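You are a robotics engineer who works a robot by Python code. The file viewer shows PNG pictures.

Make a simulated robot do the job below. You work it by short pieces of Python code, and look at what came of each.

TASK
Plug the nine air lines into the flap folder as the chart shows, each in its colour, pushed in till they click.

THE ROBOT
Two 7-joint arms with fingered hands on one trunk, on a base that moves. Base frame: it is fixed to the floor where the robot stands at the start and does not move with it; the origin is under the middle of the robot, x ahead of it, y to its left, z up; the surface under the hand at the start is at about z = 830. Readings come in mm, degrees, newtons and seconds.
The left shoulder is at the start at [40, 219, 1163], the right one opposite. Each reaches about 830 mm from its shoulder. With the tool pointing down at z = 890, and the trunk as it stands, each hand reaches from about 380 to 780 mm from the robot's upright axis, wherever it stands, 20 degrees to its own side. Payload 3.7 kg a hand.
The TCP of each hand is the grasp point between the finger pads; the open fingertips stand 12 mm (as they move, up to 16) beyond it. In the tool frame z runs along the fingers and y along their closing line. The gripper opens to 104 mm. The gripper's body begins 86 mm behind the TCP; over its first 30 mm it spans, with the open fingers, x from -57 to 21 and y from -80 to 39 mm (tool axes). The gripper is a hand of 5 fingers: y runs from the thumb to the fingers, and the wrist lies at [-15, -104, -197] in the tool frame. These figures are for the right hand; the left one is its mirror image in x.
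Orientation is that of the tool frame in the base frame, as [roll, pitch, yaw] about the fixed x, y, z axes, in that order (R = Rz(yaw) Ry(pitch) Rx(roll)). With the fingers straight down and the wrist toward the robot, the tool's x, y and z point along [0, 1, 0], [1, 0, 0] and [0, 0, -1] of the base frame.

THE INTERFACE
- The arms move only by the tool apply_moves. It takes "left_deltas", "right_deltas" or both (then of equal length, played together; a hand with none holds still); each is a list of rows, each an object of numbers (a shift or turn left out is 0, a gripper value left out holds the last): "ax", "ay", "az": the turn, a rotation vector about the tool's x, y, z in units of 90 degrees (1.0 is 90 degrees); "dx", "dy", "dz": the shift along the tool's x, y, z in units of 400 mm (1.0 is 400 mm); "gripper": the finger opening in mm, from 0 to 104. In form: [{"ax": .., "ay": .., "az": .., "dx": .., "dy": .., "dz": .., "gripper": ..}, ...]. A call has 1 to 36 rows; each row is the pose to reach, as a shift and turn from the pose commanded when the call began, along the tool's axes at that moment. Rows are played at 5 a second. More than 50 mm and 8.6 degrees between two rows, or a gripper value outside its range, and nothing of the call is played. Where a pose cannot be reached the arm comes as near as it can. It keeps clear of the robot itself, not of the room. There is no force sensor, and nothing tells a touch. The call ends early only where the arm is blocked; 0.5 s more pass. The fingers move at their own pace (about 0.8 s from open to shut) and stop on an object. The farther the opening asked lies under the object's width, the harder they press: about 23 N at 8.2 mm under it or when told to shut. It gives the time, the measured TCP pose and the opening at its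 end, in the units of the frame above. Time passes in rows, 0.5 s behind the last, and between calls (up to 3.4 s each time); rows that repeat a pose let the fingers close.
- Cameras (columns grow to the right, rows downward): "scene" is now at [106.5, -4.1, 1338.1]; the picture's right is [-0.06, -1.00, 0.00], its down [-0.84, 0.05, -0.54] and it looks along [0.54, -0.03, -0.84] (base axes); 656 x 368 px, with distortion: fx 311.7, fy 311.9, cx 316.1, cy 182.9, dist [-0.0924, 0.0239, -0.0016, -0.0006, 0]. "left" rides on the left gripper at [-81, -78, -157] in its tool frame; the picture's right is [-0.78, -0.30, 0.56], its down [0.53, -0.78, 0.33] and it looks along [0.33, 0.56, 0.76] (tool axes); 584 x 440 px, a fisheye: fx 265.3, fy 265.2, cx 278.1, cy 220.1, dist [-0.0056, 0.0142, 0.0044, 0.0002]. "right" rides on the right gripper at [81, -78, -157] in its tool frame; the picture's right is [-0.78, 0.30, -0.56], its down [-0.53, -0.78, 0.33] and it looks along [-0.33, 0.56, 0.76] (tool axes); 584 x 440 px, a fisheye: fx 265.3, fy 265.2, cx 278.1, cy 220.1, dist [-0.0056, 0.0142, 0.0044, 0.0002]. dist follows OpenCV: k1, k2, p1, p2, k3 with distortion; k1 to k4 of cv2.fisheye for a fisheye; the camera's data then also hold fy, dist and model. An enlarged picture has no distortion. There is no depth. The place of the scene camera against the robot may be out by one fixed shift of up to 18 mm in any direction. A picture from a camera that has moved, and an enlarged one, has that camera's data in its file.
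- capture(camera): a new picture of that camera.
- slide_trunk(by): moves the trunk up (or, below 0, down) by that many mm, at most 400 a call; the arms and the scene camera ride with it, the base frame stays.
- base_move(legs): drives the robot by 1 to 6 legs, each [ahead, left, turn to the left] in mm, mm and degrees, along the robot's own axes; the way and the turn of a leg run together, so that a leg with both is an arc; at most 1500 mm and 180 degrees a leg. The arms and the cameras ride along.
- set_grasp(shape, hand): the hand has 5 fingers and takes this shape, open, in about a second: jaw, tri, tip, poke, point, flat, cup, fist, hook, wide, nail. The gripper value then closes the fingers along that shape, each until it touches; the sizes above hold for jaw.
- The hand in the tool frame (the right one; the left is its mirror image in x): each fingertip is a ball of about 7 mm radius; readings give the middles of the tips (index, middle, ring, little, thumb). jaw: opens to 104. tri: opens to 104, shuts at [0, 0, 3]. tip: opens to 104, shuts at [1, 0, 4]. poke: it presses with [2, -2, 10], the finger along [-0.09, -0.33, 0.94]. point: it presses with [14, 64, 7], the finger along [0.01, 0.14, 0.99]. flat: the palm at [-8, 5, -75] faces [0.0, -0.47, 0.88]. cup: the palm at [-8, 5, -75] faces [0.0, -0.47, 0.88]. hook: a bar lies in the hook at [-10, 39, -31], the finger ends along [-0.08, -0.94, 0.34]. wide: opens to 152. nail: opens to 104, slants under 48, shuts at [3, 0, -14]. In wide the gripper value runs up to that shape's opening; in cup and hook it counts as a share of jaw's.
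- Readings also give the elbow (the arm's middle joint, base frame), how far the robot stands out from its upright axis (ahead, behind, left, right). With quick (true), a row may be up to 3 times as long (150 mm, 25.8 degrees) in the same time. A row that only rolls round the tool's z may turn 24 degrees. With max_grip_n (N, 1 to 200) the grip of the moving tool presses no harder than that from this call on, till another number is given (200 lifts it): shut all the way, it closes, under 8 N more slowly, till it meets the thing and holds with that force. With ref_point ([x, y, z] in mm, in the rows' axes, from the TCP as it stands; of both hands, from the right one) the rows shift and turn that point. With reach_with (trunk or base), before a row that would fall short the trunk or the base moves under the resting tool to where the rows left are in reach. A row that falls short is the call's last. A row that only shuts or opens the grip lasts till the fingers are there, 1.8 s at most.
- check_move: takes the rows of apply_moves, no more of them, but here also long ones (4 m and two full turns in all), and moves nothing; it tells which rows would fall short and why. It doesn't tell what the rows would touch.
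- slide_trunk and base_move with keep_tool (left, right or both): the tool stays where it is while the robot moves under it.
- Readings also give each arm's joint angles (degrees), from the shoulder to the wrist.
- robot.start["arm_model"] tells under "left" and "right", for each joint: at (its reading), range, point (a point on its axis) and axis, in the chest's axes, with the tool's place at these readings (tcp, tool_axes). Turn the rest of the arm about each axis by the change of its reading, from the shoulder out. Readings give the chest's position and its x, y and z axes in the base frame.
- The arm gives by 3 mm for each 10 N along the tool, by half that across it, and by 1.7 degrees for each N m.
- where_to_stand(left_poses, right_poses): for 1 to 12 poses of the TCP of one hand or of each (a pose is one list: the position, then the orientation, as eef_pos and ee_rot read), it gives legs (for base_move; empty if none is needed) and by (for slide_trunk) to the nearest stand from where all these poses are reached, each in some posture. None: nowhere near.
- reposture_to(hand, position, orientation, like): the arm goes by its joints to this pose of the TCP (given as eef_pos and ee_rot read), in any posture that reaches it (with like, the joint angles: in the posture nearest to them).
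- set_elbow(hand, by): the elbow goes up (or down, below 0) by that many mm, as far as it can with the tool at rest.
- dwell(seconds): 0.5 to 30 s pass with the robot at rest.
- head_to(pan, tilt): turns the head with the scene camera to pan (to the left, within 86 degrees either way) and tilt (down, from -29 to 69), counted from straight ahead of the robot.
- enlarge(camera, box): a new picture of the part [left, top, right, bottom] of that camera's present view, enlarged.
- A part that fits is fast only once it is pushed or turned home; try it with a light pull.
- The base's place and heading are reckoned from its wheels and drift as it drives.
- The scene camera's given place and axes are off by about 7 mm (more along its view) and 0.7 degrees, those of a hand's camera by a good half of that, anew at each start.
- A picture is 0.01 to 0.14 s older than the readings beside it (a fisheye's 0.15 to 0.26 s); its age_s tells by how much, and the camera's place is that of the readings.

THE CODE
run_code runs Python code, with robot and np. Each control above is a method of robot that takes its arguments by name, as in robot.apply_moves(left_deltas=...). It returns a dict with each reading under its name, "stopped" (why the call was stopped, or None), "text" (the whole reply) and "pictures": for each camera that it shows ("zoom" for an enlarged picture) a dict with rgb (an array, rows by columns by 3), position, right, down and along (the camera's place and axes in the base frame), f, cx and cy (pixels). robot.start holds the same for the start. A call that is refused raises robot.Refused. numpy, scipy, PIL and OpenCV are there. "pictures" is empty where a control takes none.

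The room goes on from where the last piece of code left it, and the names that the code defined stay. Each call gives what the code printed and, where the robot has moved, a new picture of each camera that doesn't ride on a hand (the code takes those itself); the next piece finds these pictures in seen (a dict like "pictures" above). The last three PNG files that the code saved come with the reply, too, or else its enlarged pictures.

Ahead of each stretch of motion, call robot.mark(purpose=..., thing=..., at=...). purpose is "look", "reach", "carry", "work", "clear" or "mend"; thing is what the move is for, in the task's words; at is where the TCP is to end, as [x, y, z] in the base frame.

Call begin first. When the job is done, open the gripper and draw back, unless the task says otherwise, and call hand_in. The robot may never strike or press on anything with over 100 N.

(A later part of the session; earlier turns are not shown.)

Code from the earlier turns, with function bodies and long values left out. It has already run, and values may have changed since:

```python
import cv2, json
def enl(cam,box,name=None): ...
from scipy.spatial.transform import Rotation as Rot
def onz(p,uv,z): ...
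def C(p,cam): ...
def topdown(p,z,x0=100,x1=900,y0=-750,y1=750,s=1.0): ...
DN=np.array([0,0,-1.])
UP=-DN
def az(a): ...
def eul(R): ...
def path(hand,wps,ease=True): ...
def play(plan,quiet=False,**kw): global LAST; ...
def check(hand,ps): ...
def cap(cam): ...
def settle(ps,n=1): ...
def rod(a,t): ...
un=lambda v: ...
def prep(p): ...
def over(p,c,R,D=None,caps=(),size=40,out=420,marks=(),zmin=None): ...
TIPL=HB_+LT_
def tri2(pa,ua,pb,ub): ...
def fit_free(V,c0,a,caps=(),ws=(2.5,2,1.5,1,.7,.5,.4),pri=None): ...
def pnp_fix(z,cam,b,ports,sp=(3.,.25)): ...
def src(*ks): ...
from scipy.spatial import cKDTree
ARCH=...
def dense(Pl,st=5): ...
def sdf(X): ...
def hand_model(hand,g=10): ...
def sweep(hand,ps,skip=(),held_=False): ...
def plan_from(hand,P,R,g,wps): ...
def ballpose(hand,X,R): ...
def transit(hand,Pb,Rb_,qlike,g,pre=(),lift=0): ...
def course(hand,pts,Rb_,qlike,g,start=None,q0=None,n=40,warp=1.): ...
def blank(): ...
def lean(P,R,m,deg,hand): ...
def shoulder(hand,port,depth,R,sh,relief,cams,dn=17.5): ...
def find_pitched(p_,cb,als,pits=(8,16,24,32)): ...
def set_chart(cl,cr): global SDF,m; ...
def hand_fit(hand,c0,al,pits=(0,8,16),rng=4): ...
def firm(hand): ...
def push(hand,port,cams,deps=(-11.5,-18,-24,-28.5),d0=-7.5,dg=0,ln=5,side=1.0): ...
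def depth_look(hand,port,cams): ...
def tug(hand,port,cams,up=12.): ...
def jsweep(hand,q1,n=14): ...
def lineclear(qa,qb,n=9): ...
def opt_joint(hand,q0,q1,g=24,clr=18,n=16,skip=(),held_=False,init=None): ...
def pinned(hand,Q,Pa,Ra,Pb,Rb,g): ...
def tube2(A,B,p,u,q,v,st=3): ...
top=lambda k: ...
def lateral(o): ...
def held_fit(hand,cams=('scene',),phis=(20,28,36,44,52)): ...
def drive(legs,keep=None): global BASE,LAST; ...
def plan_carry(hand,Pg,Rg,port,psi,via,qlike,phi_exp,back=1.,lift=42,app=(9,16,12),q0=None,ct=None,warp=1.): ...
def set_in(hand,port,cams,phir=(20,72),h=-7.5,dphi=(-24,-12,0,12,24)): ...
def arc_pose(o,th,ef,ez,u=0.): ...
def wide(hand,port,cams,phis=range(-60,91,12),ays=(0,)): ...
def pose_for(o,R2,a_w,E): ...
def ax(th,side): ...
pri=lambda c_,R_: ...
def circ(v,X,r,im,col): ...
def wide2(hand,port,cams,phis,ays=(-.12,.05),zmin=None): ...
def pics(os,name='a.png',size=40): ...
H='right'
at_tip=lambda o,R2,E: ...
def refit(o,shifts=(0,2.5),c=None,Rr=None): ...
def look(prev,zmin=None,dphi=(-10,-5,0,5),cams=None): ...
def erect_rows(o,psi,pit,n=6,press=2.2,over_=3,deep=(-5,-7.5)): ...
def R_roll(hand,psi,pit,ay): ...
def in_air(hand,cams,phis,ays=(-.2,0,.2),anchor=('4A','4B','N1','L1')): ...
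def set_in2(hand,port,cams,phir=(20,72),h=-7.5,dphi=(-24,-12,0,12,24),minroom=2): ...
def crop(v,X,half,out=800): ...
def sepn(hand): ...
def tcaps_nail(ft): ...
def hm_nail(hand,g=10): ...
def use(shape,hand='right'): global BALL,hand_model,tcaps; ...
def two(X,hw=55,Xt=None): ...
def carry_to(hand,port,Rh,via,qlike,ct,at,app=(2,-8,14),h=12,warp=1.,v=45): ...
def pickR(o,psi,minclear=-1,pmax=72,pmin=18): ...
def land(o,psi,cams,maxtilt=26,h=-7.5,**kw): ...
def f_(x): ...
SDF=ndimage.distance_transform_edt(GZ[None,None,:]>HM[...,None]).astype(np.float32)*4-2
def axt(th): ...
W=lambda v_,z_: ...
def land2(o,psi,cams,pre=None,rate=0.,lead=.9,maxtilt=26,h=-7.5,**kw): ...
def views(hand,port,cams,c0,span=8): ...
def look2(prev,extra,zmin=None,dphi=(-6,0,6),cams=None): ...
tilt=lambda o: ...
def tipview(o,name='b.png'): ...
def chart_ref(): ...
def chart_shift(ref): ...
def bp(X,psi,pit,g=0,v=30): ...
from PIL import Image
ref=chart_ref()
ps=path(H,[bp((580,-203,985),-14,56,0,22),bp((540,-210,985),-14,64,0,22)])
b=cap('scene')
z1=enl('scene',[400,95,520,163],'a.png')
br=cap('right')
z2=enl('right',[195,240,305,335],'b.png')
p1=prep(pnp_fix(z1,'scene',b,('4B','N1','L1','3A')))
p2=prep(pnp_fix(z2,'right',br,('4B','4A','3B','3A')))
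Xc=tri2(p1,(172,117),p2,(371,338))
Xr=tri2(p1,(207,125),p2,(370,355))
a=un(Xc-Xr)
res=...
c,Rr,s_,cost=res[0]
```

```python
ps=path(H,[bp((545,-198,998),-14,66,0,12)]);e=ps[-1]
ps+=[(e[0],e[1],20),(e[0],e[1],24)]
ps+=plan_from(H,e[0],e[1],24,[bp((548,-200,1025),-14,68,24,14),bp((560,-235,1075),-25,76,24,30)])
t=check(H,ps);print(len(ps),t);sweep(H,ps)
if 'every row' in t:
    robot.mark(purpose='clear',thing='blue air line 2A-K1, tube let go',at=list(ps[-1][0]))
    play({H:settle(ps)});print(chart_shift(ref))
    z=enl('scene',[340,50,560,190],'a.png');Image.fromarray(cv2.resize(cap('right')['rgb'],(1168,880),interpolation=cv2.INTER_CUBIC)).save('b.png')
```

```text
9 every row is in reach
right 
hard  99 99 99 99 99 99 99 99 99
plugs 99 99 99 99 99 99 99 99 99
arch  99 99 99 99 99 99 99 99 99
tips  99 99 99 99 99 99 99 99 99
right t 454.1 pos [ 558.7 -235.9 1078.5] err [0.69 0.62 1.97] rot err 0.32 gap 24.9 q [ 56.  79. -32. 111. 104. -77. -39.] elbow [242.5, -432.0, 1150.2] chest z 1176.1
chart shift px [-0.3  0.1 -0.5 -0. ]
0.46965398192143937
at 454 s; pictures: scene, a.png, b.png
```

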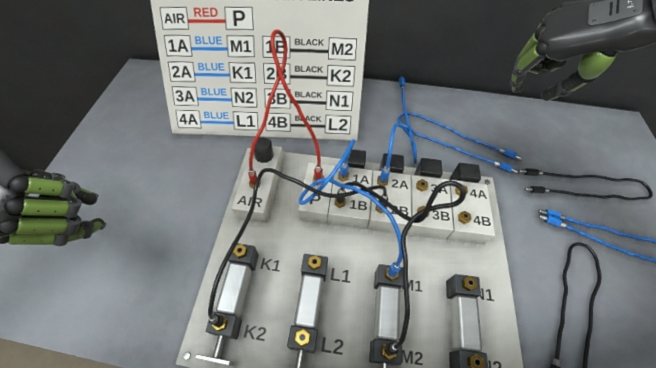

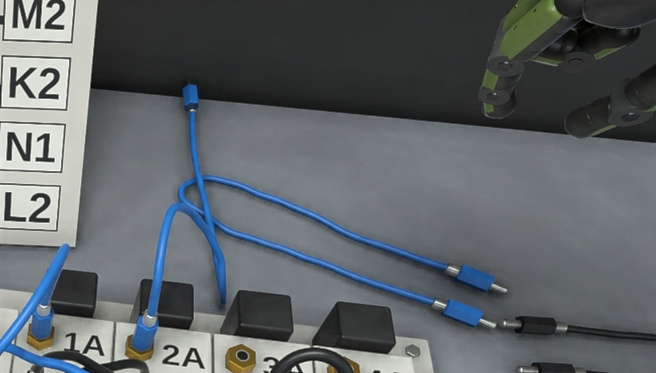

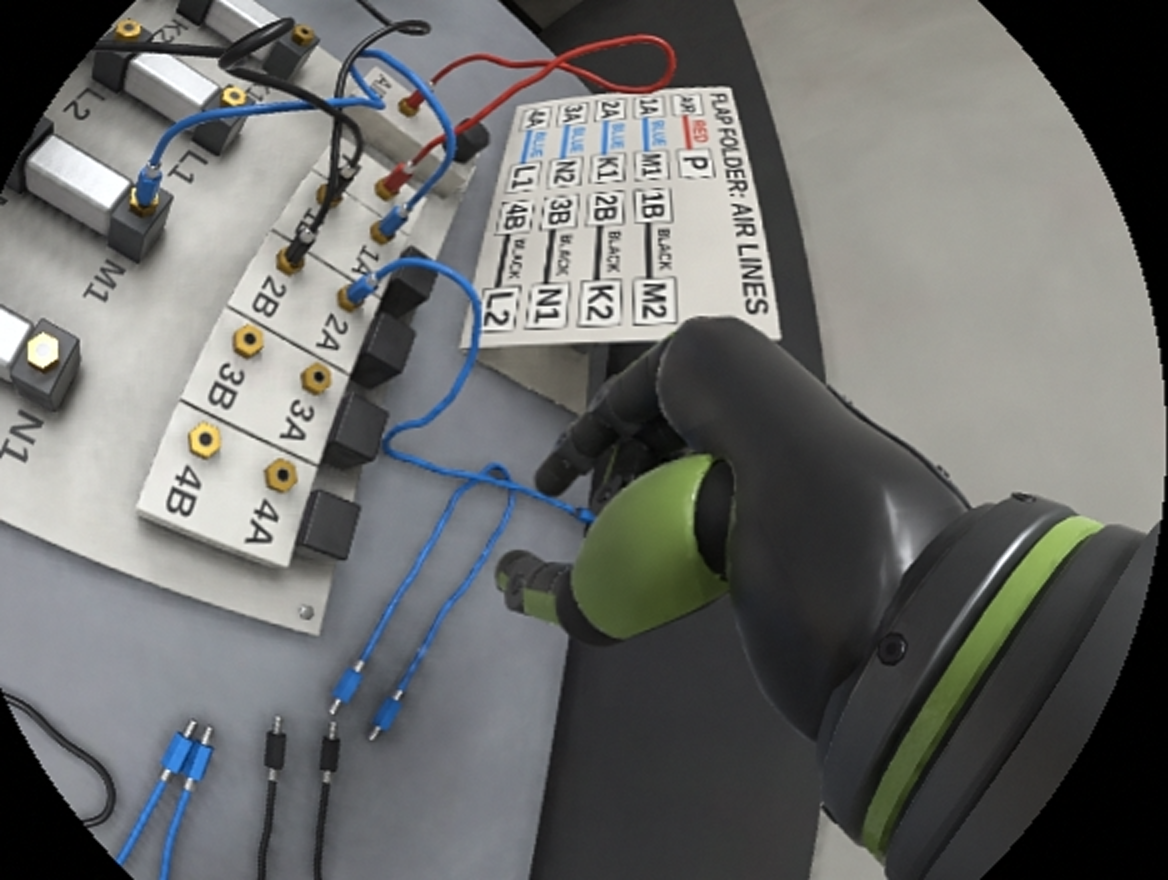

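```python
b=cap('scene');z1=enl('scene',[330,62,550,186]);br=cap('right');z2=enl('right',[160,112,320,272]);print(z1['rgb'].shape,z2['rgb'].shape)
p1=prep(pnp_fix(z1,'scene',b,('4B','N1','L1','3A')));p2=prep(pnp_fix(z2,'right',br,('4B','4A','3B','3A')))
Image.fromarray(cv2.resize(z1['rgb'],None,fx=2,fy=2,interpolation=cv2.INTER_CUBIC)).save('a.png');Image.fromarray(cv2.resize(z2['rgb'],None,fx=2,fy=2,interpolation=cv2.INTER_CUBIC)).save('b.png')
s0=robot.start['pictures']['scene'];Image.fromarray(topdown(C(s0,'scene'),827,100,950,-750,750,1.0)).save('c.png')
```

```text
(373, 656, 3) (584, 584, 3)
scene tied to ['4B', 'N1', 'L1', '3A'] [-0.29 -0.01 -0.11 -0.   -0.03 -0.02]
right tied to ['4B', '4A', '3B', '3A'] [-1.66 -1.15 -0.55 -0.02  0.04 -0.16]
at 454 s; pictures: a.png, b.png, c.png
```

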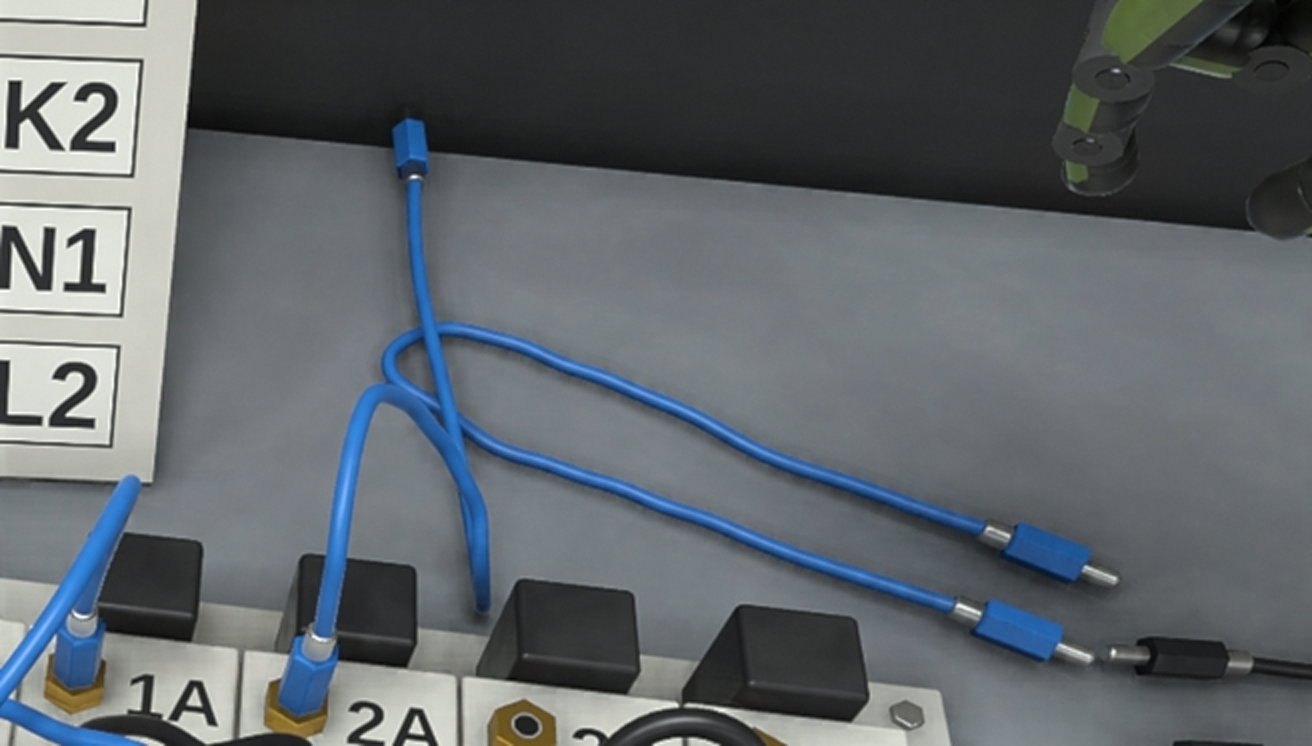

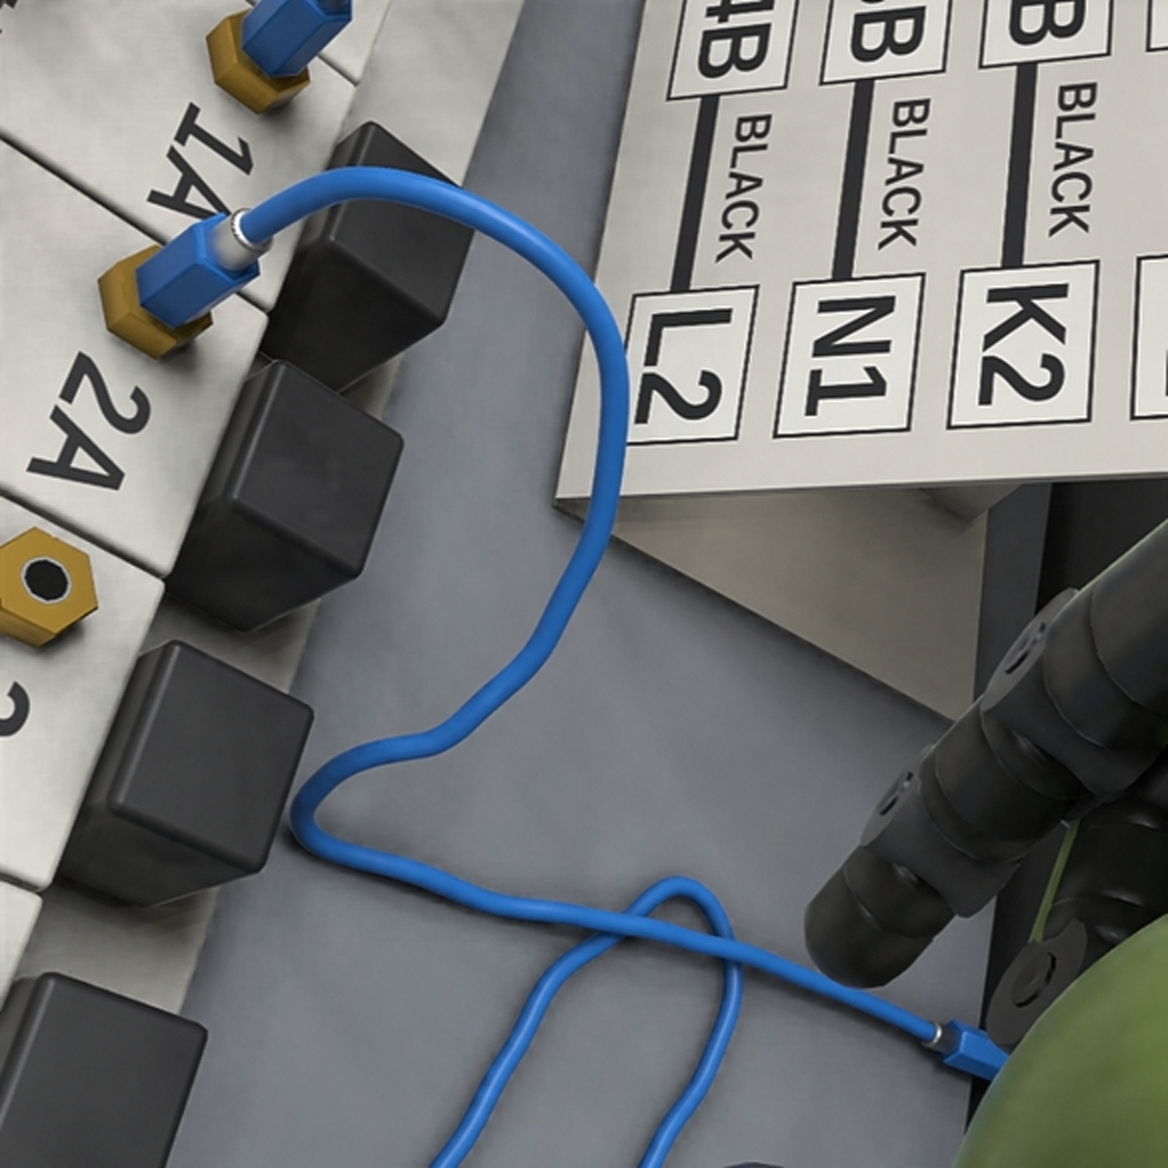

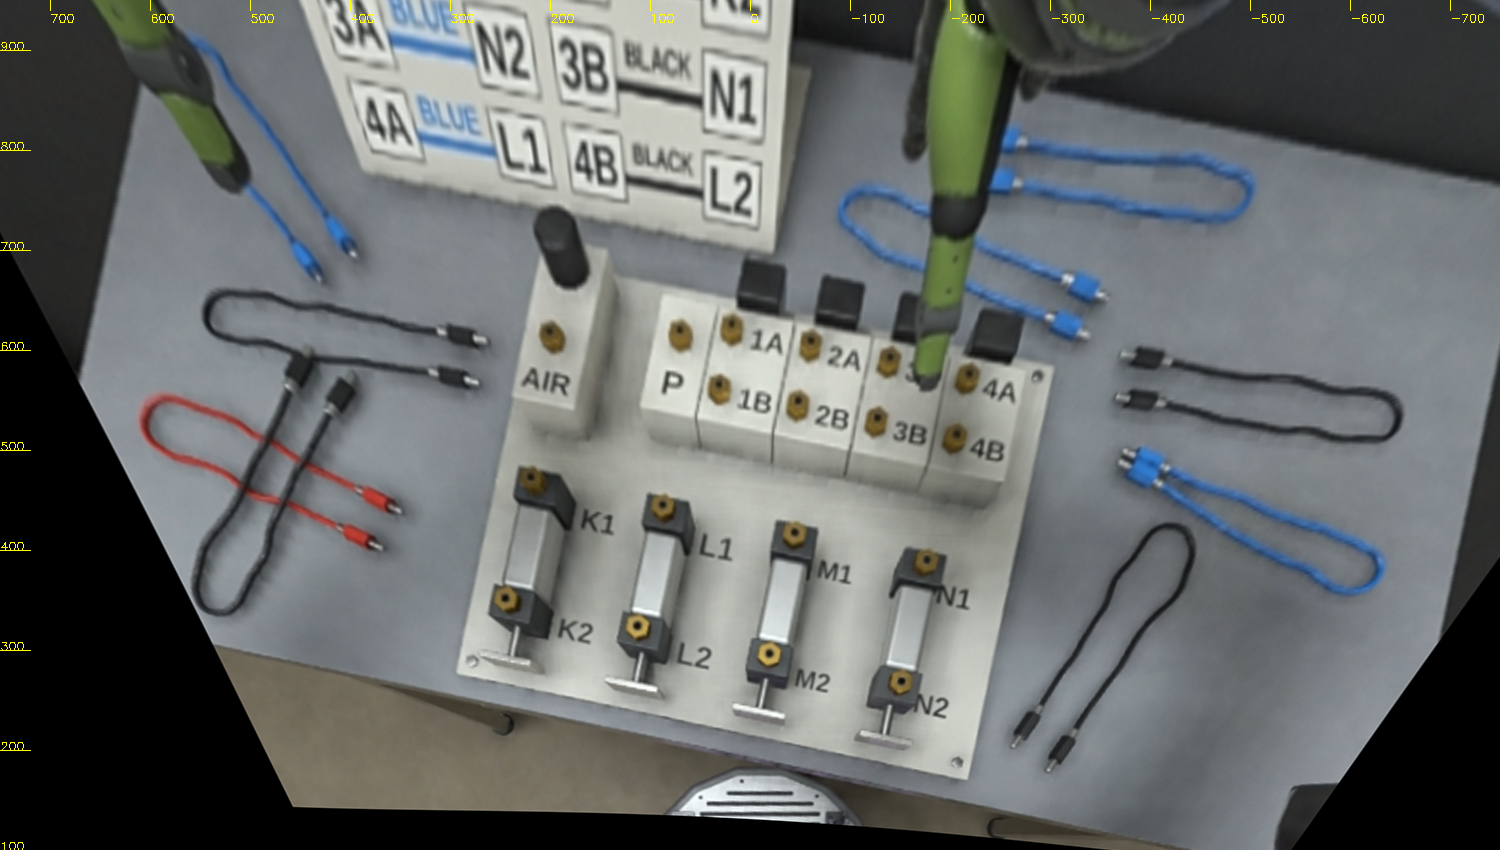

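```python
u=np.array([(322,632),(330,580),(340,510),(352,440),(366,402),(382,391),(405,398),(430,422),(455,462),(476,505),(483,560),(483,605),(476,570),(470,510),(458,450),(445,390),(432,335),(421,280),(415,230),(415,182)])/2
v=np.array([(252,226),(290,200),(330,186),(380,182),(430,192),(490,220),(550,258),(595,310),(614,380),(612,470),(592,545),(560,610),(520,672),(470,718),(435,742),(380,752),(335,770),(305,805),(308,835),(340,853),(410,872),(460,892),(510,907),(580,916),(650,930),(730,950),(800,977),(870,1005),(932,1033)])/2
A_=tri2(p1,u[0],p2,v[0]);B_=tri2(p1,u[-1],p2,v[-1]);T2A=tube2(A_,B_,p1,u,p2,v);print(dense(T2A,20).round().astype(int).tolist())
c0=B_+az(-12)*23;res=sorted([fit_free([p1,p2],c0+[d,0,e],un(az(al)+DN*pt)) for d in(-3,3) for e in(0,3) for al in(-20,-8) for pt in(0,.2)],key=lambda x:-x[2]);c,Rr,s_,cost=res[0];print(c.round(1),eul(Rr).round(1),cost)
Image.fromarray(np.hstack([over(v_,c,Rr,out=440,size=40) for v_ in(p1,p2)])).save('a.png')
print([onz(p1,np.array(x)/2,823.4).round() for x in[(190,128),(410,150),(800,187),(1200,226)]])
print({k:(len(dense(v,1)),) for k,v in ARCH.items()}); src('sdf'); print(hand_model('right',0).round().tolist())
```

```text
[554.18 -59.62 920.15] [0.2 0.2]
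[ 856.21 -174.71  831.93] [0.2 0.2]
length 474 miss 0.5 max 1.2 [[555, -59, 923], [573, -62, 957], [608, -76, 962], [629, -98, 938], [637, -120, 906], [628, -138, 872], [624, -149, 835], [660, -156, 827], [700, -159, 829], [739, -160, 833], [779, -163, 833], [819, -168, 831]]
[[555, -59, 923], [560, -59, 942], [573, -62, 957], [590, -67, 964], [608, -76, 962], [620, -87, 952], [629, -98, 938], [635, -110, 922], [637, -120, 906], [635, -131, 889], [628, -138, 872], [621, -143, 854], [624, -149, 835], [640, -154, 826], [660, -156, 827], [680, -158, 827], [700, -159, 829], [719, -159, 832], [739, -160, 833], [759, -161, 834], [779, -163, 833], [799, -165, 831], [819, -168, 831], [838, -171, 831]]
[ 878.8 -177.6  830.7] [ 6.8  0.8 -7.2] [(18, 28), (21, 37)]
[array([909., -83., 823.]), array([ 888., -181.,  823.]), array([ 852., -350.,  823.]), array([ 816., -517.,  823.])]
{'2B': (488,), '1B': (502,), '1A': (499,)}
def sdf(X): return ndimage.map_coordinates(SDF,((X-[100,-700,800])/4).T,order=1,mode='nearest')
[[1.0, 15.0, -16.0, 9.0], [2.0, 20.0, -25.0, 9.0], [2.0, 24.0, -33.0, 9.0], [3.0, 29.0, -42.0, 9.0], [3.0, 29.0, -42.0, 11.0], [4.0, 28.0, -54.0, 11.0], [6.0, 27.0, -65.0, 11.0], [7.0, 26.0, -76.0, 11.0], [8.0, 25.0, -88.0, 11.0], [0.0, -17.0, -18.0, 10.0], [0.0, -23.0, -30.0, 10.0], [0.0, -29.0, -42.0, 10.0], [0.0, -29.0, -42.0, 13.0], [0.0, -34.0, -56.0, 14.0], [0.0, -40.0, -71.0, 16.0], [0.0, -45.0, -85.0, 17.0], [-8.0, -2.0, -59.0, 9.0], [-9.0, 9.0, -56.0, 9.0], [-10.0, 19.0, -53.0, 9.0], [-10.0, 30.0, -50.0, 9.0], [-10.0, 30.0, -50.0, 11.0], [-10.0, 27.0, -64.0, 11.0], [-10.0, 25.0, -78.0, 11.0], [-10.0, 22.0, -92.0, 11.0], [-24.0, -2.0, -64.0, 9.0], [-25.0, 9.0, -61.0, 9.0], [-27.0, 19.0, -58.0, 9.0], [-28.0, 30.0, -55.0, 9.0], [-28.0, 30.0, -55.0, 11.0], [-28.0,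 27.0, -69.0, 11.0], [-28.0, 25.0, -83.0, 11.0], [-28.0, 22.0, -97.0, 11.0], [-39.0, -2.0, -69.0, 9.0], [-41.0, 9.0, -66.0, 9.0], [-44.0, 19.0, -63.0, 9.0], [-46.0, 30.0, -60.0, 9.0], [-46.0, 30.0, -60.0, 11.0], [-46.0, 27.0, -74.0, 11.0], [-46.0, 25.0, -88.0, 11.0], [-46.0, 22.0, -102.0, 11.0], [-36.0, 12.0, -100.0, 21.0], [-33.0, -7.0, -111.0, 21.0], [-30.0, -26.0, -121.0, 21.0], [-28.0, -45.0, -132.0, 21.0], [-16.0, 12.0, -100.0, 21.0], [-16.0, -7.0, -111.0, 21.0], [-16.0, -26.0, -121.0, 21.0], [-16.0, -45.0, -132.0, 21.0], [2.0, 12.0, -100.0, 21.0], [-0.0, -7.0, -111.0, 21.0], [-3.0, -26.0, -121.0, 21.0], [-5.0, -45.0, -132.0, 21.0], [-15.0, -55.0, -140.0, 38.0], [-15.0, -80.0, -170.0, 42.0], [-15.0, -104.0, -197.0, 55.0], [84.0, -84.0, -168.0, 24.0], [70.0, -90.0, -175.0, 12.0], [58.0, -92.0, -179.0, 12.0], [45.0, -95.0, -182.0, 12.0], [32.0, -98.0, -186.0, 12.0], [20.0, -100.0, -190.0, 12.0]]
at 454 s; pictures: a.png
```

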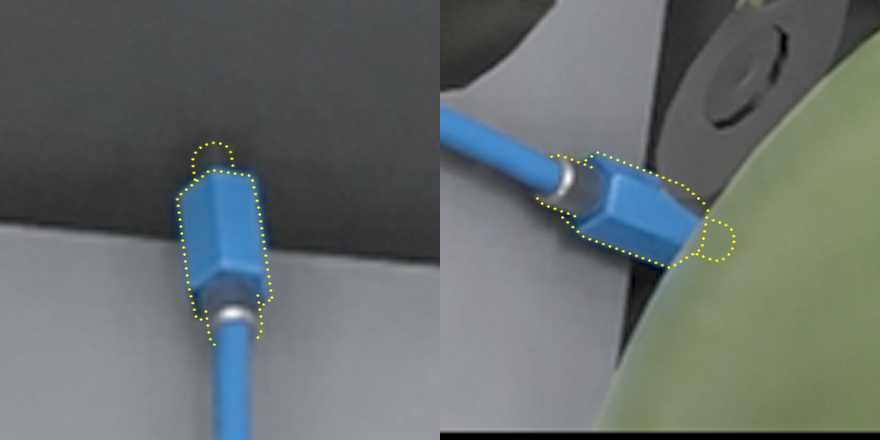

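```python
import time
from scipy.interpolate import splprep,splev
s0c=C(s0,'scene')
def td(px): return np.array([[950-y,750-x] for x,y in px],float)
def resamp(Pl,n):
    Pl=np.array(Pl,float);tck,_=splprep(Pl.T,s=0,k=3);D=np.array(splev(np.linspace(0,1,600),tck)).T;s=np.r_[0,np.cumsum(np.linalg.norm(np.diff(D,axis=0),axis=1))]
    return np.array([np.interp(np.linspace(0,s[-1],n+1),s,D[:,i]) for i in range(D.shape[1])]).T,s[-1]
RESTpx={'blueR1':[(1030,141),(1080,147),(1125,158),(1170,159),(1200,157),(1232,168),(1251,188),(1238,210),(1200,216),(1150,211),(1110,196),(1060,189),(1021,183)],
 'blackR1':[(1170,360),(1220,370),(1262,379),(1300,381),(1340,392),(1378,394),(1399,413),(1386,434),(1345,439),(1300,431),(1262,427),(1215,414),(1166,405)],
 'blueR3':[(1169,467),(1215,483),(1255,508),(1300,520),(1340,535),(1372,550),(1379,575),(1355,591),(1320,585),(1285,561),(1245,542),(1205,517),(1160,482)],
 'blackR2':[(1040,707),(1070,665),(1100,620),(1118,578),(1140,550),(1160,528),(1183,528),(1191,555),(1180,588),(1140,630),(1112,672),(1095,700),(1076,731)],
 'blueR2':[(1062,277),(1020,262),(980,240),(940,218),(905,196),(870,189),(846,200),(845,225),(880,255),(925,272),(965,287),(1005,305),(1045,318)]}
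NS=24
def rest_of(k):
    P_,L_=resamp(td(RESTpx[k]),NS);d=np.diff(P_,axis=0);th=np.unwrap(np.arctan2(d[:,1],d[:,0]));return np.r_[0,np.diff(th),0],L_
for k in RESTpx: ka,L_=rest_of(k);print(k,round(L_),np.degrees(ka).round().astype(int).tolist(),np.degrees(ka.sum()).round())
def skew_(v): return np.array([[0,-v[2],v[1]],[v[2],0,-v[0]],[-v[1],v[0],0]])
class Rod:
    """root frame: origin at the plug's rear, x along the tube; units: mm, weight of 1 mm of tube"""
    def __init__(s,ka,L=480,EI=1.5e6,GJ=.8,Wp=80,mu=.3):
        s.ka=np.array(ka);s.l=L/NS;s.EI,s.GJ,s.Wp,s.mu=EI,GJ,Wp,mu;s.w=np.zeros((NS+1,3));s.Q0=Rot.from_rotvec(np.outer(s.ka,[0,0,1.])).as_matrix();s.Nn=np.zeros(NS+3);s.obs=None
    def fk(s):
        Q=s.Q0@Rot.from_rotvec(s.w).as_matrix();R=s.R0;Rs=[];X=[s.P0]
        for i in range(NS+1):
            R=R@Q[i];Rs.append(R)
            if i<NS: X.append(X[-1]+R[:,0]*s.l)
        X+=[X[-1]+R[:,0]*22.5,X[-1]+R[:,0]*48];s.X=np.array(X);s.Rs=np.array(Rs);return s.X
    def step(s,P0=None,R0=None,hold=None,n=12,drag=.05,pin_=None,fric=True):
        Xp=s.fk().copy()
        if P0 is not None: s.P0,s.R0=np.array(P0,float),R0
        m=np.r_[0,np.full(NS-1,s.l),s.l/2,s.Wp,0];rad=np.r_[np.full(NS+1,3.),6.7,3.5];kj=np.tile([s.GJ,1,1],(NS+1,1))*s.EI/s.l;kj[[0,-1]]*=2
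        mask=(np.arange(NS+3)[:,None]>np.arange(NS+1)[None])
        for it in range(n):
            X=s.fk();D=(X[:,None]-X[None,:NS+1])*mask[...,None];J=np.cross(np.transpose(s.Rs,(0,2,1))[None],D[:,:,None]);J=np.transpose(J,(0,3,1,2)).reshape(NS+3,3,-1)
            F=np.zeros_like(X);F[:,2]-=m;Kn=np.tile(np.eye(3)*drag*6,(NS+3,1,1))
            d=rsdf(X,s.obs)-rad;g=np.array([rsdf(X+e,s.obs)-rsdf(X-e,s.obs) for e in np.eye(3)*1.]).T;g/=np.linalg.norm(g,axis=1)[:,None]+1e-9;kc=40.;act=d<0;act[:2]=False
            Nn=np.where(act,-kc*d,0);F+=Nn[:,None]*g;near=(d<1.5);near[:2]=False;Kn+=(kc*near*np.where(act,1,.3))[:,None,None]*g[:,:,None]*g[:,None]
            s.Nn=.6*s.Nn+.4*np.minimum(Nn,150)
            if fric:
                T=np.eye(3)-g[:,:,None]*g[:,None];dv=np.einsum('kij,kj->ki',T,X-Xp);cf=s.mu*s.Nn/np.maximum(np.linalg.norm(dv,axis=1),.5);F-=cf[:,None]*dv;Kn+=cf[:,None,None]*T
            if pin_ is not None:
                for k,Xk in pin_: F[k]+=200*(Xk-X[k]);Kn[k]+=200*np.eye(3)
            Hh=np.diag(kj.ravel())*1.15;b=-(kj*s.w).ravel()
            if hold is not None:
                Xh,Rh=hold;F[NS]+=300*(Xh-X[NS]);Kn[NS]+=300*np.eye(3);e=Rot.from_matrix(Rh@s.Rs[-1].T).as_rotvec();Jr=np.transpose(s.Rs,(1,0,2)).reshape(3,-1);kr=s.EI*2;Hh=Hh+kr*Jr.T@Jr;b=b+kr*Jr.T@e
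            Hh=Hh+np.einsum('kia,kij,kjb->ab',J,Kn,J,optimize=True);b=b+np.einsum('kia,ki->a',J,F);dw=np.linalg.solve(Hh,b);mv=np.abs(J@dw).max();dw*=min(1,10/max(mv,1e-9),.25/max(np.abs(dw).max(),1e-9))
            s.w=(Rot.from_rotvec(s.w)*Rot.from_rotvec(dw.reshape(-1,3))).as_rotvec()
        s.fk();s.kj=kj;return mv
    def moment(s):
        """moment that the tube puts on the end plug, and on the root plug (world)"""
        return -s.Rs[-1]@(s.kj[-1]*s.w[-1]),s.Rs[0]@(s.kj[0]*s.w[0])
    def copy(s):
        import copy;return copy.deepcopy(s)
def rsdf(X,obs=None):
    d=np.minimum(sdf(X),X[:,2]-823.4)
    if obs is not None: d=np.minimum(d,obs.query(X)[0]-3)
    return d
def init_from(r,Pl,yaw):
    """lay the rod along a traced curve; root seated upright with its U-plane normal at az yaw"""
    P_,L_=resamp(dense(np.array(Pl),15),NS);r.P0=P_[0];z=az(yaw);r.R0=np.array([UP,np.cross(z,UP),z]).T;R=r.R0;T=np.diff(P_,axis=0);T=np.vstack([T,T[-1]]);
    for i in range(NS+1):
        Rq=R@r.Q0[i];t=un(T[i]);ax_=np.cross(R[:,0],t);an=np.arctan2(np.linalg.norm(ax_),R[:,0]@t);Rn=Rot.from_rotvec(un(ax_+1e-12)*an).as_matrix()@R;r.w[i]=Rot.from_matrix(Rq.T@Rn).as_rotvec();R=Rn
    r.fk();return P_
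t0=time.time();ka,L_=rest_of('blueR1')
print(SDF.shape,sdf(np.array([[880,-180,830.],[700,100,900],[624,-149,835]])))
for sgn in(1,-1):
  for yaw in range(0,360,60):
    r=Rod(ka if sgn==1 else -ka[::-1],478);Pt=init_from(r,T2A,yaw)
    for i in range(8): mv=r.step(n=10)
    print(sgn,yaw,'%.1f'%mv,'rms %.0f'%np.sqrt(((r.X[:NS+1]-Pt)**2).sum(1).mean()),r.X[[3,7,12,18,25]].round().astype(int).tolist())
print(time.time()-t0)
```

```text
blueR1 484 [0, -9, -5, 0, 4, 7, 6, 3, -10, -17, -12, -40, -56, -34, -18, -1, -4, -10, -6, 5, 9, 4, -1, -6, 0] -191.0
blackR1 493 [0, -7, -2, 3, 8, 4, -10, -6, 12, 5, -21, -42, -63, -34, -23, -7, 0, 4, 1, -6, -5, 0, 4, 8, 0] -178.0
blueR3 506 [0, -17, -9, 1, 10, 10, -1, -6, 1, 0, -27, -43, -57, -29, -23, -15, -1, 9, 3, -5, -5, -3, -1, 0, 0] -210.0
blackR2 484 [0, -5, -1, 2, 6, 8, 1, -10, -8, 4, -17, -42, -62, -28, -17, -16, -8, 1, 7, 6, 1, -1, 0, 0, 0] -179.0
blueR2 491 [0, -8, -5, -2, 1, 0, -3, -2, 6, 15, 19, 34, 51, 33, 22, 9, 4, 1, -1, -2, -2, 0, 3, 6, 0] 180.0
(225, 350, 125) [ 8.   46.17  5.  ]
1 0 0.0 rms 15 [[587, -79, 963], [625, -128, 924], [619, -163, 834], [735, -156, 828], [875, -178, 827]]
1 60 0.0 rms 13 [[583, -79, 967], [627, -120, 929], [622, -154, 838], [738, -168, 833], [879, -178, 827]]
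1 120 0.0 rms 21 [[586, -80, 964], [639, -107, 923], [638, -132, 832], [748, -159, 836], [889, -148, 828]]
1 180 0.2 rms 71 [[594, -68, 959], [660, -58, 924], [693, -25, 840], [750, -124, 827], [859, -214, 827]]
1 240 0.0 rms 49 [[578, -93, 957], [607, -160, 927], [610, -220, 855], [701, -154, 829], [837, -114, 827]]
1 300 0.0 rms 31 [[587, -84, 959], [624, -142, 927], [625, -197, 850], [728, -149, 827], [868, -133, 827]]
-1 0 0.0 rms 73 [[594, -64, 961], [660, -47, 927], [695, -25, 839], [750, -124, 837], [854, -220, 828]]
-1 60 0.2 rms 63 [[573, -96, 959], [590, -168, 935], [590, -225, 857], [678, -158, 838], [809, -106, 828]]
-1 120 0.0 rms 37 [[582, -88, 960], [609, -154, 930], [618, -207, 849], [720, -158, 838], [859, -136, 828]]
-1 180 0.0 rms 18 [[584, -81, 965], [617, -134, 925], [620, -166, 833], [734, -156, 838], [873, -177, 828]]
-1 240 0.0 rms 18 [[584, -80, 966], [624, -122, 922], [625, -169, 836], [739, -169, 839], [879, -173, 827]]
-1 300 0.0 rms 23 [[588, -76, 965], [641, -96, 919], [639, -136, 832], [748, -147, 840], [888, -136, 827]]
1.6425318717956543
at 454 s; pictures: none, as the robot has not moved
```

```python
from scipy.optimize import minimize
R2line=dense(np.array([onz(p1,np.array(x)/2,826.5) for x in[(985,527),(850,487),(760,453),(690,415),(580,370),(520,345),(450,328),(400,342),(388,368),(430,402),(490,442),(620,487),(700,517),(800,557),(955,605)]]),3);obsR2=cKDTree(R2line)
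def trial(x,sgn,verbose=False):
    EI,GJ,Wp,yaw=np.exp(x[0])*1e6,np.exp(x[1]),np.exp(x[2])*80,x[3]*50
    r=Rod(ka if sgn==1 else -ka[::-1],478,EI,GJ,Wp,mu=.15);Pt=init_from(r,T2A,yaw)
    for i in range(6): r.step(n=8)
    e1=np.sqrt(((r.X[:NS+1]-Pt)**2).sum(1)[:16].mean());r1=r.copy();k=11;X0=r.X[k].copy()
    for t in np.linspace(.1,1,10): r.step(pin_=[(k,X0+(np.array([540,-210,985])-X0)*t+np.array([0,-40,40])*np.sin(np.pi*t))],n=6)
    for i in range(3): r.step(pin_=[(k,np.array([540,-210,985.]))],n=8)
    e2=np.linalg.norm(r.X[25]-[751,-221,840]);pit=np.degrees(np.arcsin(-r.Rs[-1][2,0]));e3=np.linalg.norm(r.X[11:16]-[532,-240,954],axis=1).min()
    if verbose: print(sgn,'EI %.2g GJ %.2f Wp %.0f yaw %.0f'%(EI,GJ,Wp,yaw),'e1 %.1f'%e1,'plug',r.X[25].round(),'pit %.0f'%pit,'U miss %.0f'%e3,r.X[11:16].round().tolist());return r1
    return e1**2+(e2/6)**2+((pit-34)/4)**2+(e3/4)**2+(x[1]/.4)**2
t0=time.time();best={}
for sgn,y0 in((1,50),(-1,210)):
    s_=minimize(trial,[0.4,-.2,0,y0/50],args=(sgn,),method='Nelder-Mead',options=dict(maxfev=70,initial_simplex=np.array([0.4,-.2,0,y0/50])+np.vstack([np.zeros(4),np.eye(4)*.4])));print(s_.fun,time.time()-t0);best[sgn]=(s_.x,trial(s_.x,sgn,True))
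```

```text
273.9042911556419 15.325783967971802
1 EI 4.2e+05 GJ 0.93 Wp 1080 yaw 33 e1 11.7 plug [ 733. -187.  819.] pit 5 U miss 23 [[540.0, -210.0, 983.0], [543.0, -227.0, 973.0], [553.0, -231.0, 956.0], [564.0, -229.0, 940.0], [576.0, -223.0, 925.0]]
285.1962649809074 28.26464343070984
-1 EI 5.3e+05 GJ 1.02 Wp 164 yaw 222 e1 11.2 plug [ 725. -176.  827.] pit 5 U miss 21 [[540.0, -211.0, 984.0], [541.0, -229.0, 977.0], [551.0, -238.0, 963.0], [562.0, -236.0, 947.0], [573.0, -233.0, 930.0]]
at 454 s; pictures: none, as the robot has not moved
```

```python
kab,_=rest_of('blackR1');kas=(kab+kab[::-1])/2
def arch_err(Pl,EI,GJ,yaw,tw,ka_=kas,ret=False):
    r=Rod(ka_,485,EI,GJ,80,mu=.1);Pt=init_from(r,Pl,yaw)
    Re=r.Rs[-1];z=un(Re[:,2]*[1,1,0]);z=rod(DN,np.radians(tw))@z;Rh=np.array([DN,np.cross(z,DN),z]).T
    # spread the twist
    R=r.R0;Rs=[r.Rs[i]@rod(np.array([1.,0,0]),np.radians(tw)*(i+.5)/(NS+1)) for i in range(NS+1)]
    for i in range(NS+1): r.w[i]=Rot.from_matrix((R@r.Q0[i]).T@Rs[i]).as_rotvec();R=Rs[i]
    r.step(hold=(Pt[-1],Rh),n=28,fric=False);e=np.sqrt((cKDTree(dense(Pt,2)).query(r.X[:NS+1])[0]**2).mean()+(cKDTree(dense(r.X[:NS+1],2)).query(Pt)[0]**2).mean())/1.414
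    return (r,Rh) if ret else e
t0=time.time()
for EI in(.8e6,1.5e6,3e6,8e6):
    row=[]
    for k in('2B','1B','1A'):
        g=sorted((arch_err(ARCH[k],EI,.8,y,tw),y,tw) for y in range(0,360,60) for tw in(-180,-90,0,90,180))
        s_=minimize(lambda x:arch_err(ARCH[k],EI,.8,x[0],x[1]),g[0][1:],method='Nelder-Mead',options=dict(maxfev=22,initial_simplex=np.array(g[0][1:])+np.array([[0,0],[25,0],[0,35]])));row.append((k,round(s_.fun,1),s_.x.round().tolist()))
    print(EI,row,round(time.time()-t0))
```

```text
800000.0 [('2B', np.float64(14.1), [148.0, 246.0]), ('1B', np.float64(37.0), [-2.0, 176.0]), ('1A', np.float64(38.7), [259.0, 86.0])] 9
1500000.0 [('2B', np.float64(21.9), [-11.0, 113.0]), ('1B', np.float64(8.9), [274.0, 96.0]), ('1A', np.float64(24.3), [66.0, 6.0])] 20
3000000.0 [('2B', np.float64(24.0), [198.0, -104.0]), ('1B', np.float64(10.3), [215.0, 105.0]), ('1A', np.float64(20.1), [184.0, -48.0])] 30
8000000.0 [('2B', np.float64(28.7), [233.0, -116.0]), ('1B', np.float64(12.5), [174.0, 109.0]), ('1A', np.float64(20.1), [238.0, -74.0])] 39
at 454 s; pictures: none, as the robot has not moved
```

```python
def cur_fit(EI,yaw,sgn=1,Wp=80,GJ=.8):
    r=Rod(ka if sgn==1 else -ka[::-1],478,EI,GJ,Wp,mu=.2);r.obs=obsR2;Pt=init_from(r,T2A,yaw)
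    for i in range(6): r.step(n=8)
    return np.sqrt((cKDTree(dense(Pt,2)).query(r.X[:NS+1])[0]**2).mean()),r
for EI in(.5e6,1e6,1.5e6,2.5e6,4e6):
    print(EI,[[round(cur_fit(EI,y,sg)[0],1) for y in ys] for sg,ys in((1,(10,40,70,100)),(-1,(170,200,230,260)))])
def elev(r): 
    a=r.Rs[-1][:,0];return 'az %.0f pitch %.0f'%(np.degrees(np.arctan2(a[1],a[0])),np.degrees(np.arcsin(-a[2])))
obsA=cKDTree(np.vstack([dense(v,3) for v in ARCH.values()]))
def lin(pts,st=14): return dense(np.array(pts,float),st)
# hold the tube at node k and carry it over to K1
for sg,y in((1,50),(-1,215)):
  for k in(21,19,17):
    r=cur_fit(1.5e6,y,sg)[1];X0=r.X[k].copy();r.obs=obsA
    for X in lin([X0,X0+[-30,-20,110],(640,-190,1090),(520,-60,1160),(440,90,1130),(420,170,1075)]): r.step(pin_=[(k,X)],n=4)
    r.step(pin_=[(k,X)],n=25);print(sg,k,X0.round(),'plug',r.X[25].round(),elev(r),'tube',r.X[2:25:3].round().astype(int).tolist())
```

```text
500000.0 [[np.float64(8.4), np.float64(7.2), np.float64(10.9), np.float64(22.8)], [np.float64(17.4), np.float64(8.8), np.float64(7.2), np.float64(16.6)]]
1000000.0 [[np.float64(10.8), np.float64(9.1), np.float64(9.3), np.float64(13.9)], [np.float64(16.5), np.float64(12.4), np.float64(8.0), np.float64(10.3)]]
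1500000.0 [[np.float64(11.1), np.float64(9.6), np.float64(10.8), np.float64(12.0)], [np.float64(20.9), np.float64(13.0), np.float64(9.1), np.float64(11.2)]]
2500000.0 [[np.float64(69.5), np.float64(60.5), np.float64(27.1), np.float64(15.0)], [np.float64(67.8), np.float64(44.3), np.float64(46.8), np.float64(14.2)]]
4000000.0 [[np.float64(106.8), np.float64(100.9), np.float64(95.6), np.float64(90.0)], [np.float64(97.8), np.float64(96.2), np.float64(94.6), np.float64(89.7)]]
1 21 [ 797. -169.  832.] plug [ 420.  245. 1101.] az 89 pitch -20 tube [[542, -51, 959], [499, -21, 986], [445, -3, 1003], [391, 16, 990], [398, 66, 985], [415, 110, 1021], [421, 150, 1064], [420, 205, 1087]]
1 19 [ 757. -168.  834.] plug [ 339.  223. 1009.] az 147 pitch 41 tube [[549, -48, 960], [531, -7, 999], [534, 34, 1042], [543, 77, 1083], [508, 118, 1092], [456, 147, 1086], [406, 173, 1067], [366, 205, 1037]]
1 17 [ 717. -173.  832.] plug [367. 230. 936.] az 133 pitch 65 tube [[546, -46, 959], [517, -6, 992], [498, 32, 1033], [484, 67, 1079], [454, 114, 1089], [423, 162, 1071], [400, 190, 1024], [380, 217, 975]]
-1 21 [ 796. -166.  831.] plug [ 424.  242. 1108.] az 85 pitch -27 tube [[543, -51, 959], [500, -24, 991], [446, -3, 1003], [393, 18, 989], [396, 68, 985], [415, 106, 1026], [421, 150, 1066], [421, 204, 1089]]
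-1 19 [ 757. -161.  837.] plug [ 411.  271. 1016.] az 86 pitch 36 tube [[546, -49, 960], [517, -19, 1002], [480, 5, 1043], [434, 21, 1077], [410, 68, 1079], [419, 127, 1077], [418, 186, 1069], [409, 237, 1041]]
-1 17 [ 717. -161.  834.] plug [369. 244. 942.] az 129 pitch 68 tube [[546, -45, 958], [520, -5, 995], [496, 33, 1033], [477, 68, 1078], [451, 115, 1090], [423, 163, 1069], [400, 200, 1028], [379, 231, 982]]
at 454 s; pictures: none, as the robot has not moved
```

```python
EI0=1.1e6
def end_mom(r):
    """moment of the tube about the plug's middle, as (towards-which-azimuth the rear is pulled, size), twist"""
    M=r.moment()[0];n=len(r.w);
    # force from the change of moment along the last segments
    Ms=np.array([-r.Rs[i]@(r.kj[i]*r.w[i]) for i in range(NS-3,NS+1)]);Xs=r.X[NS-3:NS+1]
    A=np.vstack([skew_(Xs[i]-Xs[-1]) for i in range(3)]);F=np.linalg.lstsq(A,np.concatenate([Ms[-1]-Ms[i] for i in range(3)]),rcond=None)[0]
    Mt=M+np.cross(r.X[NS]-r.X[NS+1],F);a=r.Rs[-1][:,0];pull=np.cross(Mt,-a)
    return Mt,pull,Mt@a,F
def sim_end(r,pts,Rs_,n=3,fin=25):
    for X,R in zip(pts,Rs_): r.step(hold=(X-R[:,0]*22.5,R),n=n)
    r.step(hold=(X-R[:,0]*22.5,R),n=fin);return r
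def turn_seq(R0_,yaw,n,t0=.1,t1=.9):
    a=R0_[:,0];y=un(np.cross(UP,a));an=np.arccos(-a[2]);ts=np.clip((np.linspace(0,1,n)-t0)/(t1-t0),0,1)
    return [rod(UP,np.radians(yaw*t))@rod(y,an*min(1,t*1.3))@R0_ for t in ts]
for sg,y in((1,45),(-1,225)):
  r0=cur_fit(EI0,y,sg)[1];r0.obs=obsA;c_=r0.X[25];pts=lin([c_,c_+[-40,-10,100],(660,-190,1050),(540,-60,1100),(450,100,1050),(433,191,960),(433,191,915)],12)
  for yaw in(-180,-120,-80,-40,0,60,120,180,240,300):
    r=sim_end(r0.copy(),pts,turn_seq(r0.Rs[-1],yaw,len(pts)));Mt,pull,tw,F=end_mom(r)
    print(sg,'yaw',yaw,'psi',(172+yaw+180)%360-180,'pull az %.0f size %.0f twist %.0f'%(np.degrees(np.arctan2(pull[1],pull[0])),np.linalg.norm(pull)/100,tw/100),r.X[4:24:4].round().astype(int).tolist())
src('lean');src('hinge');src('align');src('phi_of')
```

```text
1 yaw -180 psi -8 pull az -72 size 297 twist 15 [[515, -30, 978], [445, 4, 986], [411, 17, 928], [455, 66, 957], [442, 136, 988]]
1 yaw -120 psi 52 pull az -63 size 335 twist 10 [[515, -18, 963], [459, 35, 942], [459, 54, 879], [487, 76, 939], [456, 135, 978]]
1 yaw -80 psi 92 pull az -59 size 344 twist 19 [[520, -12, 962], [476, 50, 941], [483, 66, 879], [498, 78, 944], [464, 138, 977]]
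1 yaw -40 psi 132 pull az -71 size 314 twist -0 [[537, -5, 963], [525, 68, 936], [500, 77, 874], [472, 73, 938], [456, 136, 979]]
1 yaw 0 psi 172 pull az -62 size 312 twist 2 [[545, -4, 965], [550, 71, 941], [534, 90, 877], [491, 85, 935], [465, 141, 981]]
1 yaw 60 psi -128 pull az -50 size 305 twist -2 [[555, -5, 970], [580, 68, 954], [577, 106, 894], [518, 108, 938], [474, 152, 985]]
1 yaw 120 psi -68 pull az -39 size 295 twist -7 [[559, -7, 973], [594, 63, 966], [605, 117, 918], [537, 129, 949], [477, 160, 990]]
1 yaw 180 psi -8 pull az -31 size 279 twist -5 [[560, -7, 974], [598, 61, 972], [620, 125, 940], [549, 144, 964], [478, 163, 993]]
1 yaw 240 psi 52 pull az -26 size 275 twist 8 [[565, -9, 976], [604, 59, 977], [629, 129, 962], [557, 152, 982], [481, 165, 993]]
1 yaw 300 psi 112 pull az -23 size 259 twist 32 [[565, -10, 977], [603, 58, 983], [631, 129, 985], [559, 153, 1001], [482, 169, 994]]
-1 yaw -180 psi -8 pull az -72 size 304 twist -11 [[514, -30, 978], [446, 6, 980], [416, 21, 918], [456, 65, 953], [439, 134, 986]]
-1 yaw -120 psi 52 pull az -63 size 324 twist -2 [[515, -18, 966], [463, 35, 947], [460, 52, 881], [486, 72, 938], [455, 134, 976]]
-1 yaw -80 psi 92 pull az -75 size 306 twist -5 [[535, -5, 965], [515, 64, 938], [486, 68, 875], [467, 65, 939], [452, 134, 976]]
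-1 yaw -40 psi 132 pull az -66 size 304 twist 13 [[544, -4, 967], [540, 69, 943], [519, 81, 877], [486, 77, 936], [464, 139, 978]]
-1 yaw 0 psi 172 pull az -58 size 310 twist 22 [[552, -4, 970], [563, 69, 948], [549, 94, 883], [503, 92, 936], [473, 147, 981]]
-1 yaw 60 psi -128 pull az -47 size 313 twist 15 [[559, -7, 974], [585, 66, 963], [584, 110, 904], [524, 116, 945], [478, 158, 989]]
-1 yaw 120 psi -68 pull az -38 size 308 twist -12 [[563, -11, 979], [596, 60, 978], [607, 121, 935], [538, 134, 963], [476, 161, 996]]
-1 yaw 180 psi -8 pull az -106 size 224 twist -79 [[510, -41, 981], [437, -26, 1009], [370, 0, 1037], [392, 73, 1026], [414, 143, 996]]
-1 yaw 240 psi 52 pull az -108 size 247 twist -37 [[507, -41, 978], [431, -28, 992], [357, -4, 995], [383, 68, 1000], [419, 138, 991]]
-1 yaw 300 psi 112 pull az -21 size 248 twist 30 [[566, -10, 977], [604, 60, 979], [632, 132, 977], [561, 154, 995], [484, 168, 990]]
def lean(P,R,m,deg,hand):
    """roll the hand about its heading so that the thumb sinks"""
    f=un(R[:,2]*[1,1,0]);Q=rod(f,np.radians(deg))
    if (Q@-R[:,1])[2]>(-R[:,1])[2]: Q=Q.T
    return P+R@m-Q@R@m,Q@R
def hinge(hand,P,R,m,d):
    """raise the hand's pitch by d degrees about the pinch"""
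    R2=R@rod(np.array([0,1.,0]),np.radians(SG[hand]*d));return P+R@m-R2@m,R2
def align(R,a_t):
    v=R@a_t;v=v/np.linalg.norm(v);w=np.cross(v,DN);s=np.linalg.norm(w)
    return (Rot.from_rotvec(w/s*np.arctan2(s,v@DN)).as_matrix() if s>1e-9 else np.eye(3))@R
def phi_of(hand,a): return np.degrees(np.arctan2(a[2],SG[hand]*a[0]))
at 454 s; pictures: none, as the robot has not moved
```

```python
im=topdown(p1,831,660,900,-270,-90,.25)
def tdp(X,x1=900,y1=-90,s=.25): return (int((y1-X[1])/s),int((x1-X[0])/s))
Td=dense(T2A,1);sd=np.arange(len(Td))[::-1]
for s_ in(40,60,80,100,120,140,160):
    X=Td[len(Td)-1-s_];cv2.circle(im,tdp(X),3,(255,0,0),-1);cv2.putText(im,'%d z%.1f'%(s_,X[2]),(tdp(X)[0]+14,tdp(X)[1]),0,.45,(255,255,0),1)
im2=topdown(p2,831,660,900,-270,-90,.25)
Image.fromarray(np.hstack([im,im2])).save('a.png');print(R2line[::6].round().tolist())
```

```text
[[653.0, -354.0, 826.0], [661.0, -338.0, 826.0], [669.0, -322.0, 826.0], [678.0, -306.0, 826.0], [688.0, -291.0, 826.0], [699.0, -277.0, 826.0], [711.0, -264.0, 826.0], [723.0, -250.0, 826.0], [733.0, -236.0, 826.0], [744.0, -221.0, 826.0], [755.0, -207.0, 826.0], [763.0, -191.0, 826.0], [771.0, -174.0, 826.0], [767.0, -157.0, 826.0], [756.0, -145.0, 826.0], [741.0, -148.0, 826.0], [726.0, -159.0, 826.0], [712.0, -170.0, 826.0], [702.0, -185.0, 826.0], [693.0, -200.0, 826.0], [684.0, -216.0, 826.0], [674.0, -231.0, 826.0], [665.0, -246.0, 826.0], [654.0, -261.0, 826.0], [644.0, -276.0, 826.0], [636.0, -292.0, 826.0], [628.0, -308.0, 826.0], [619.0, -324.0, 826.0]]
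at 454 s; pictures: a.png
```

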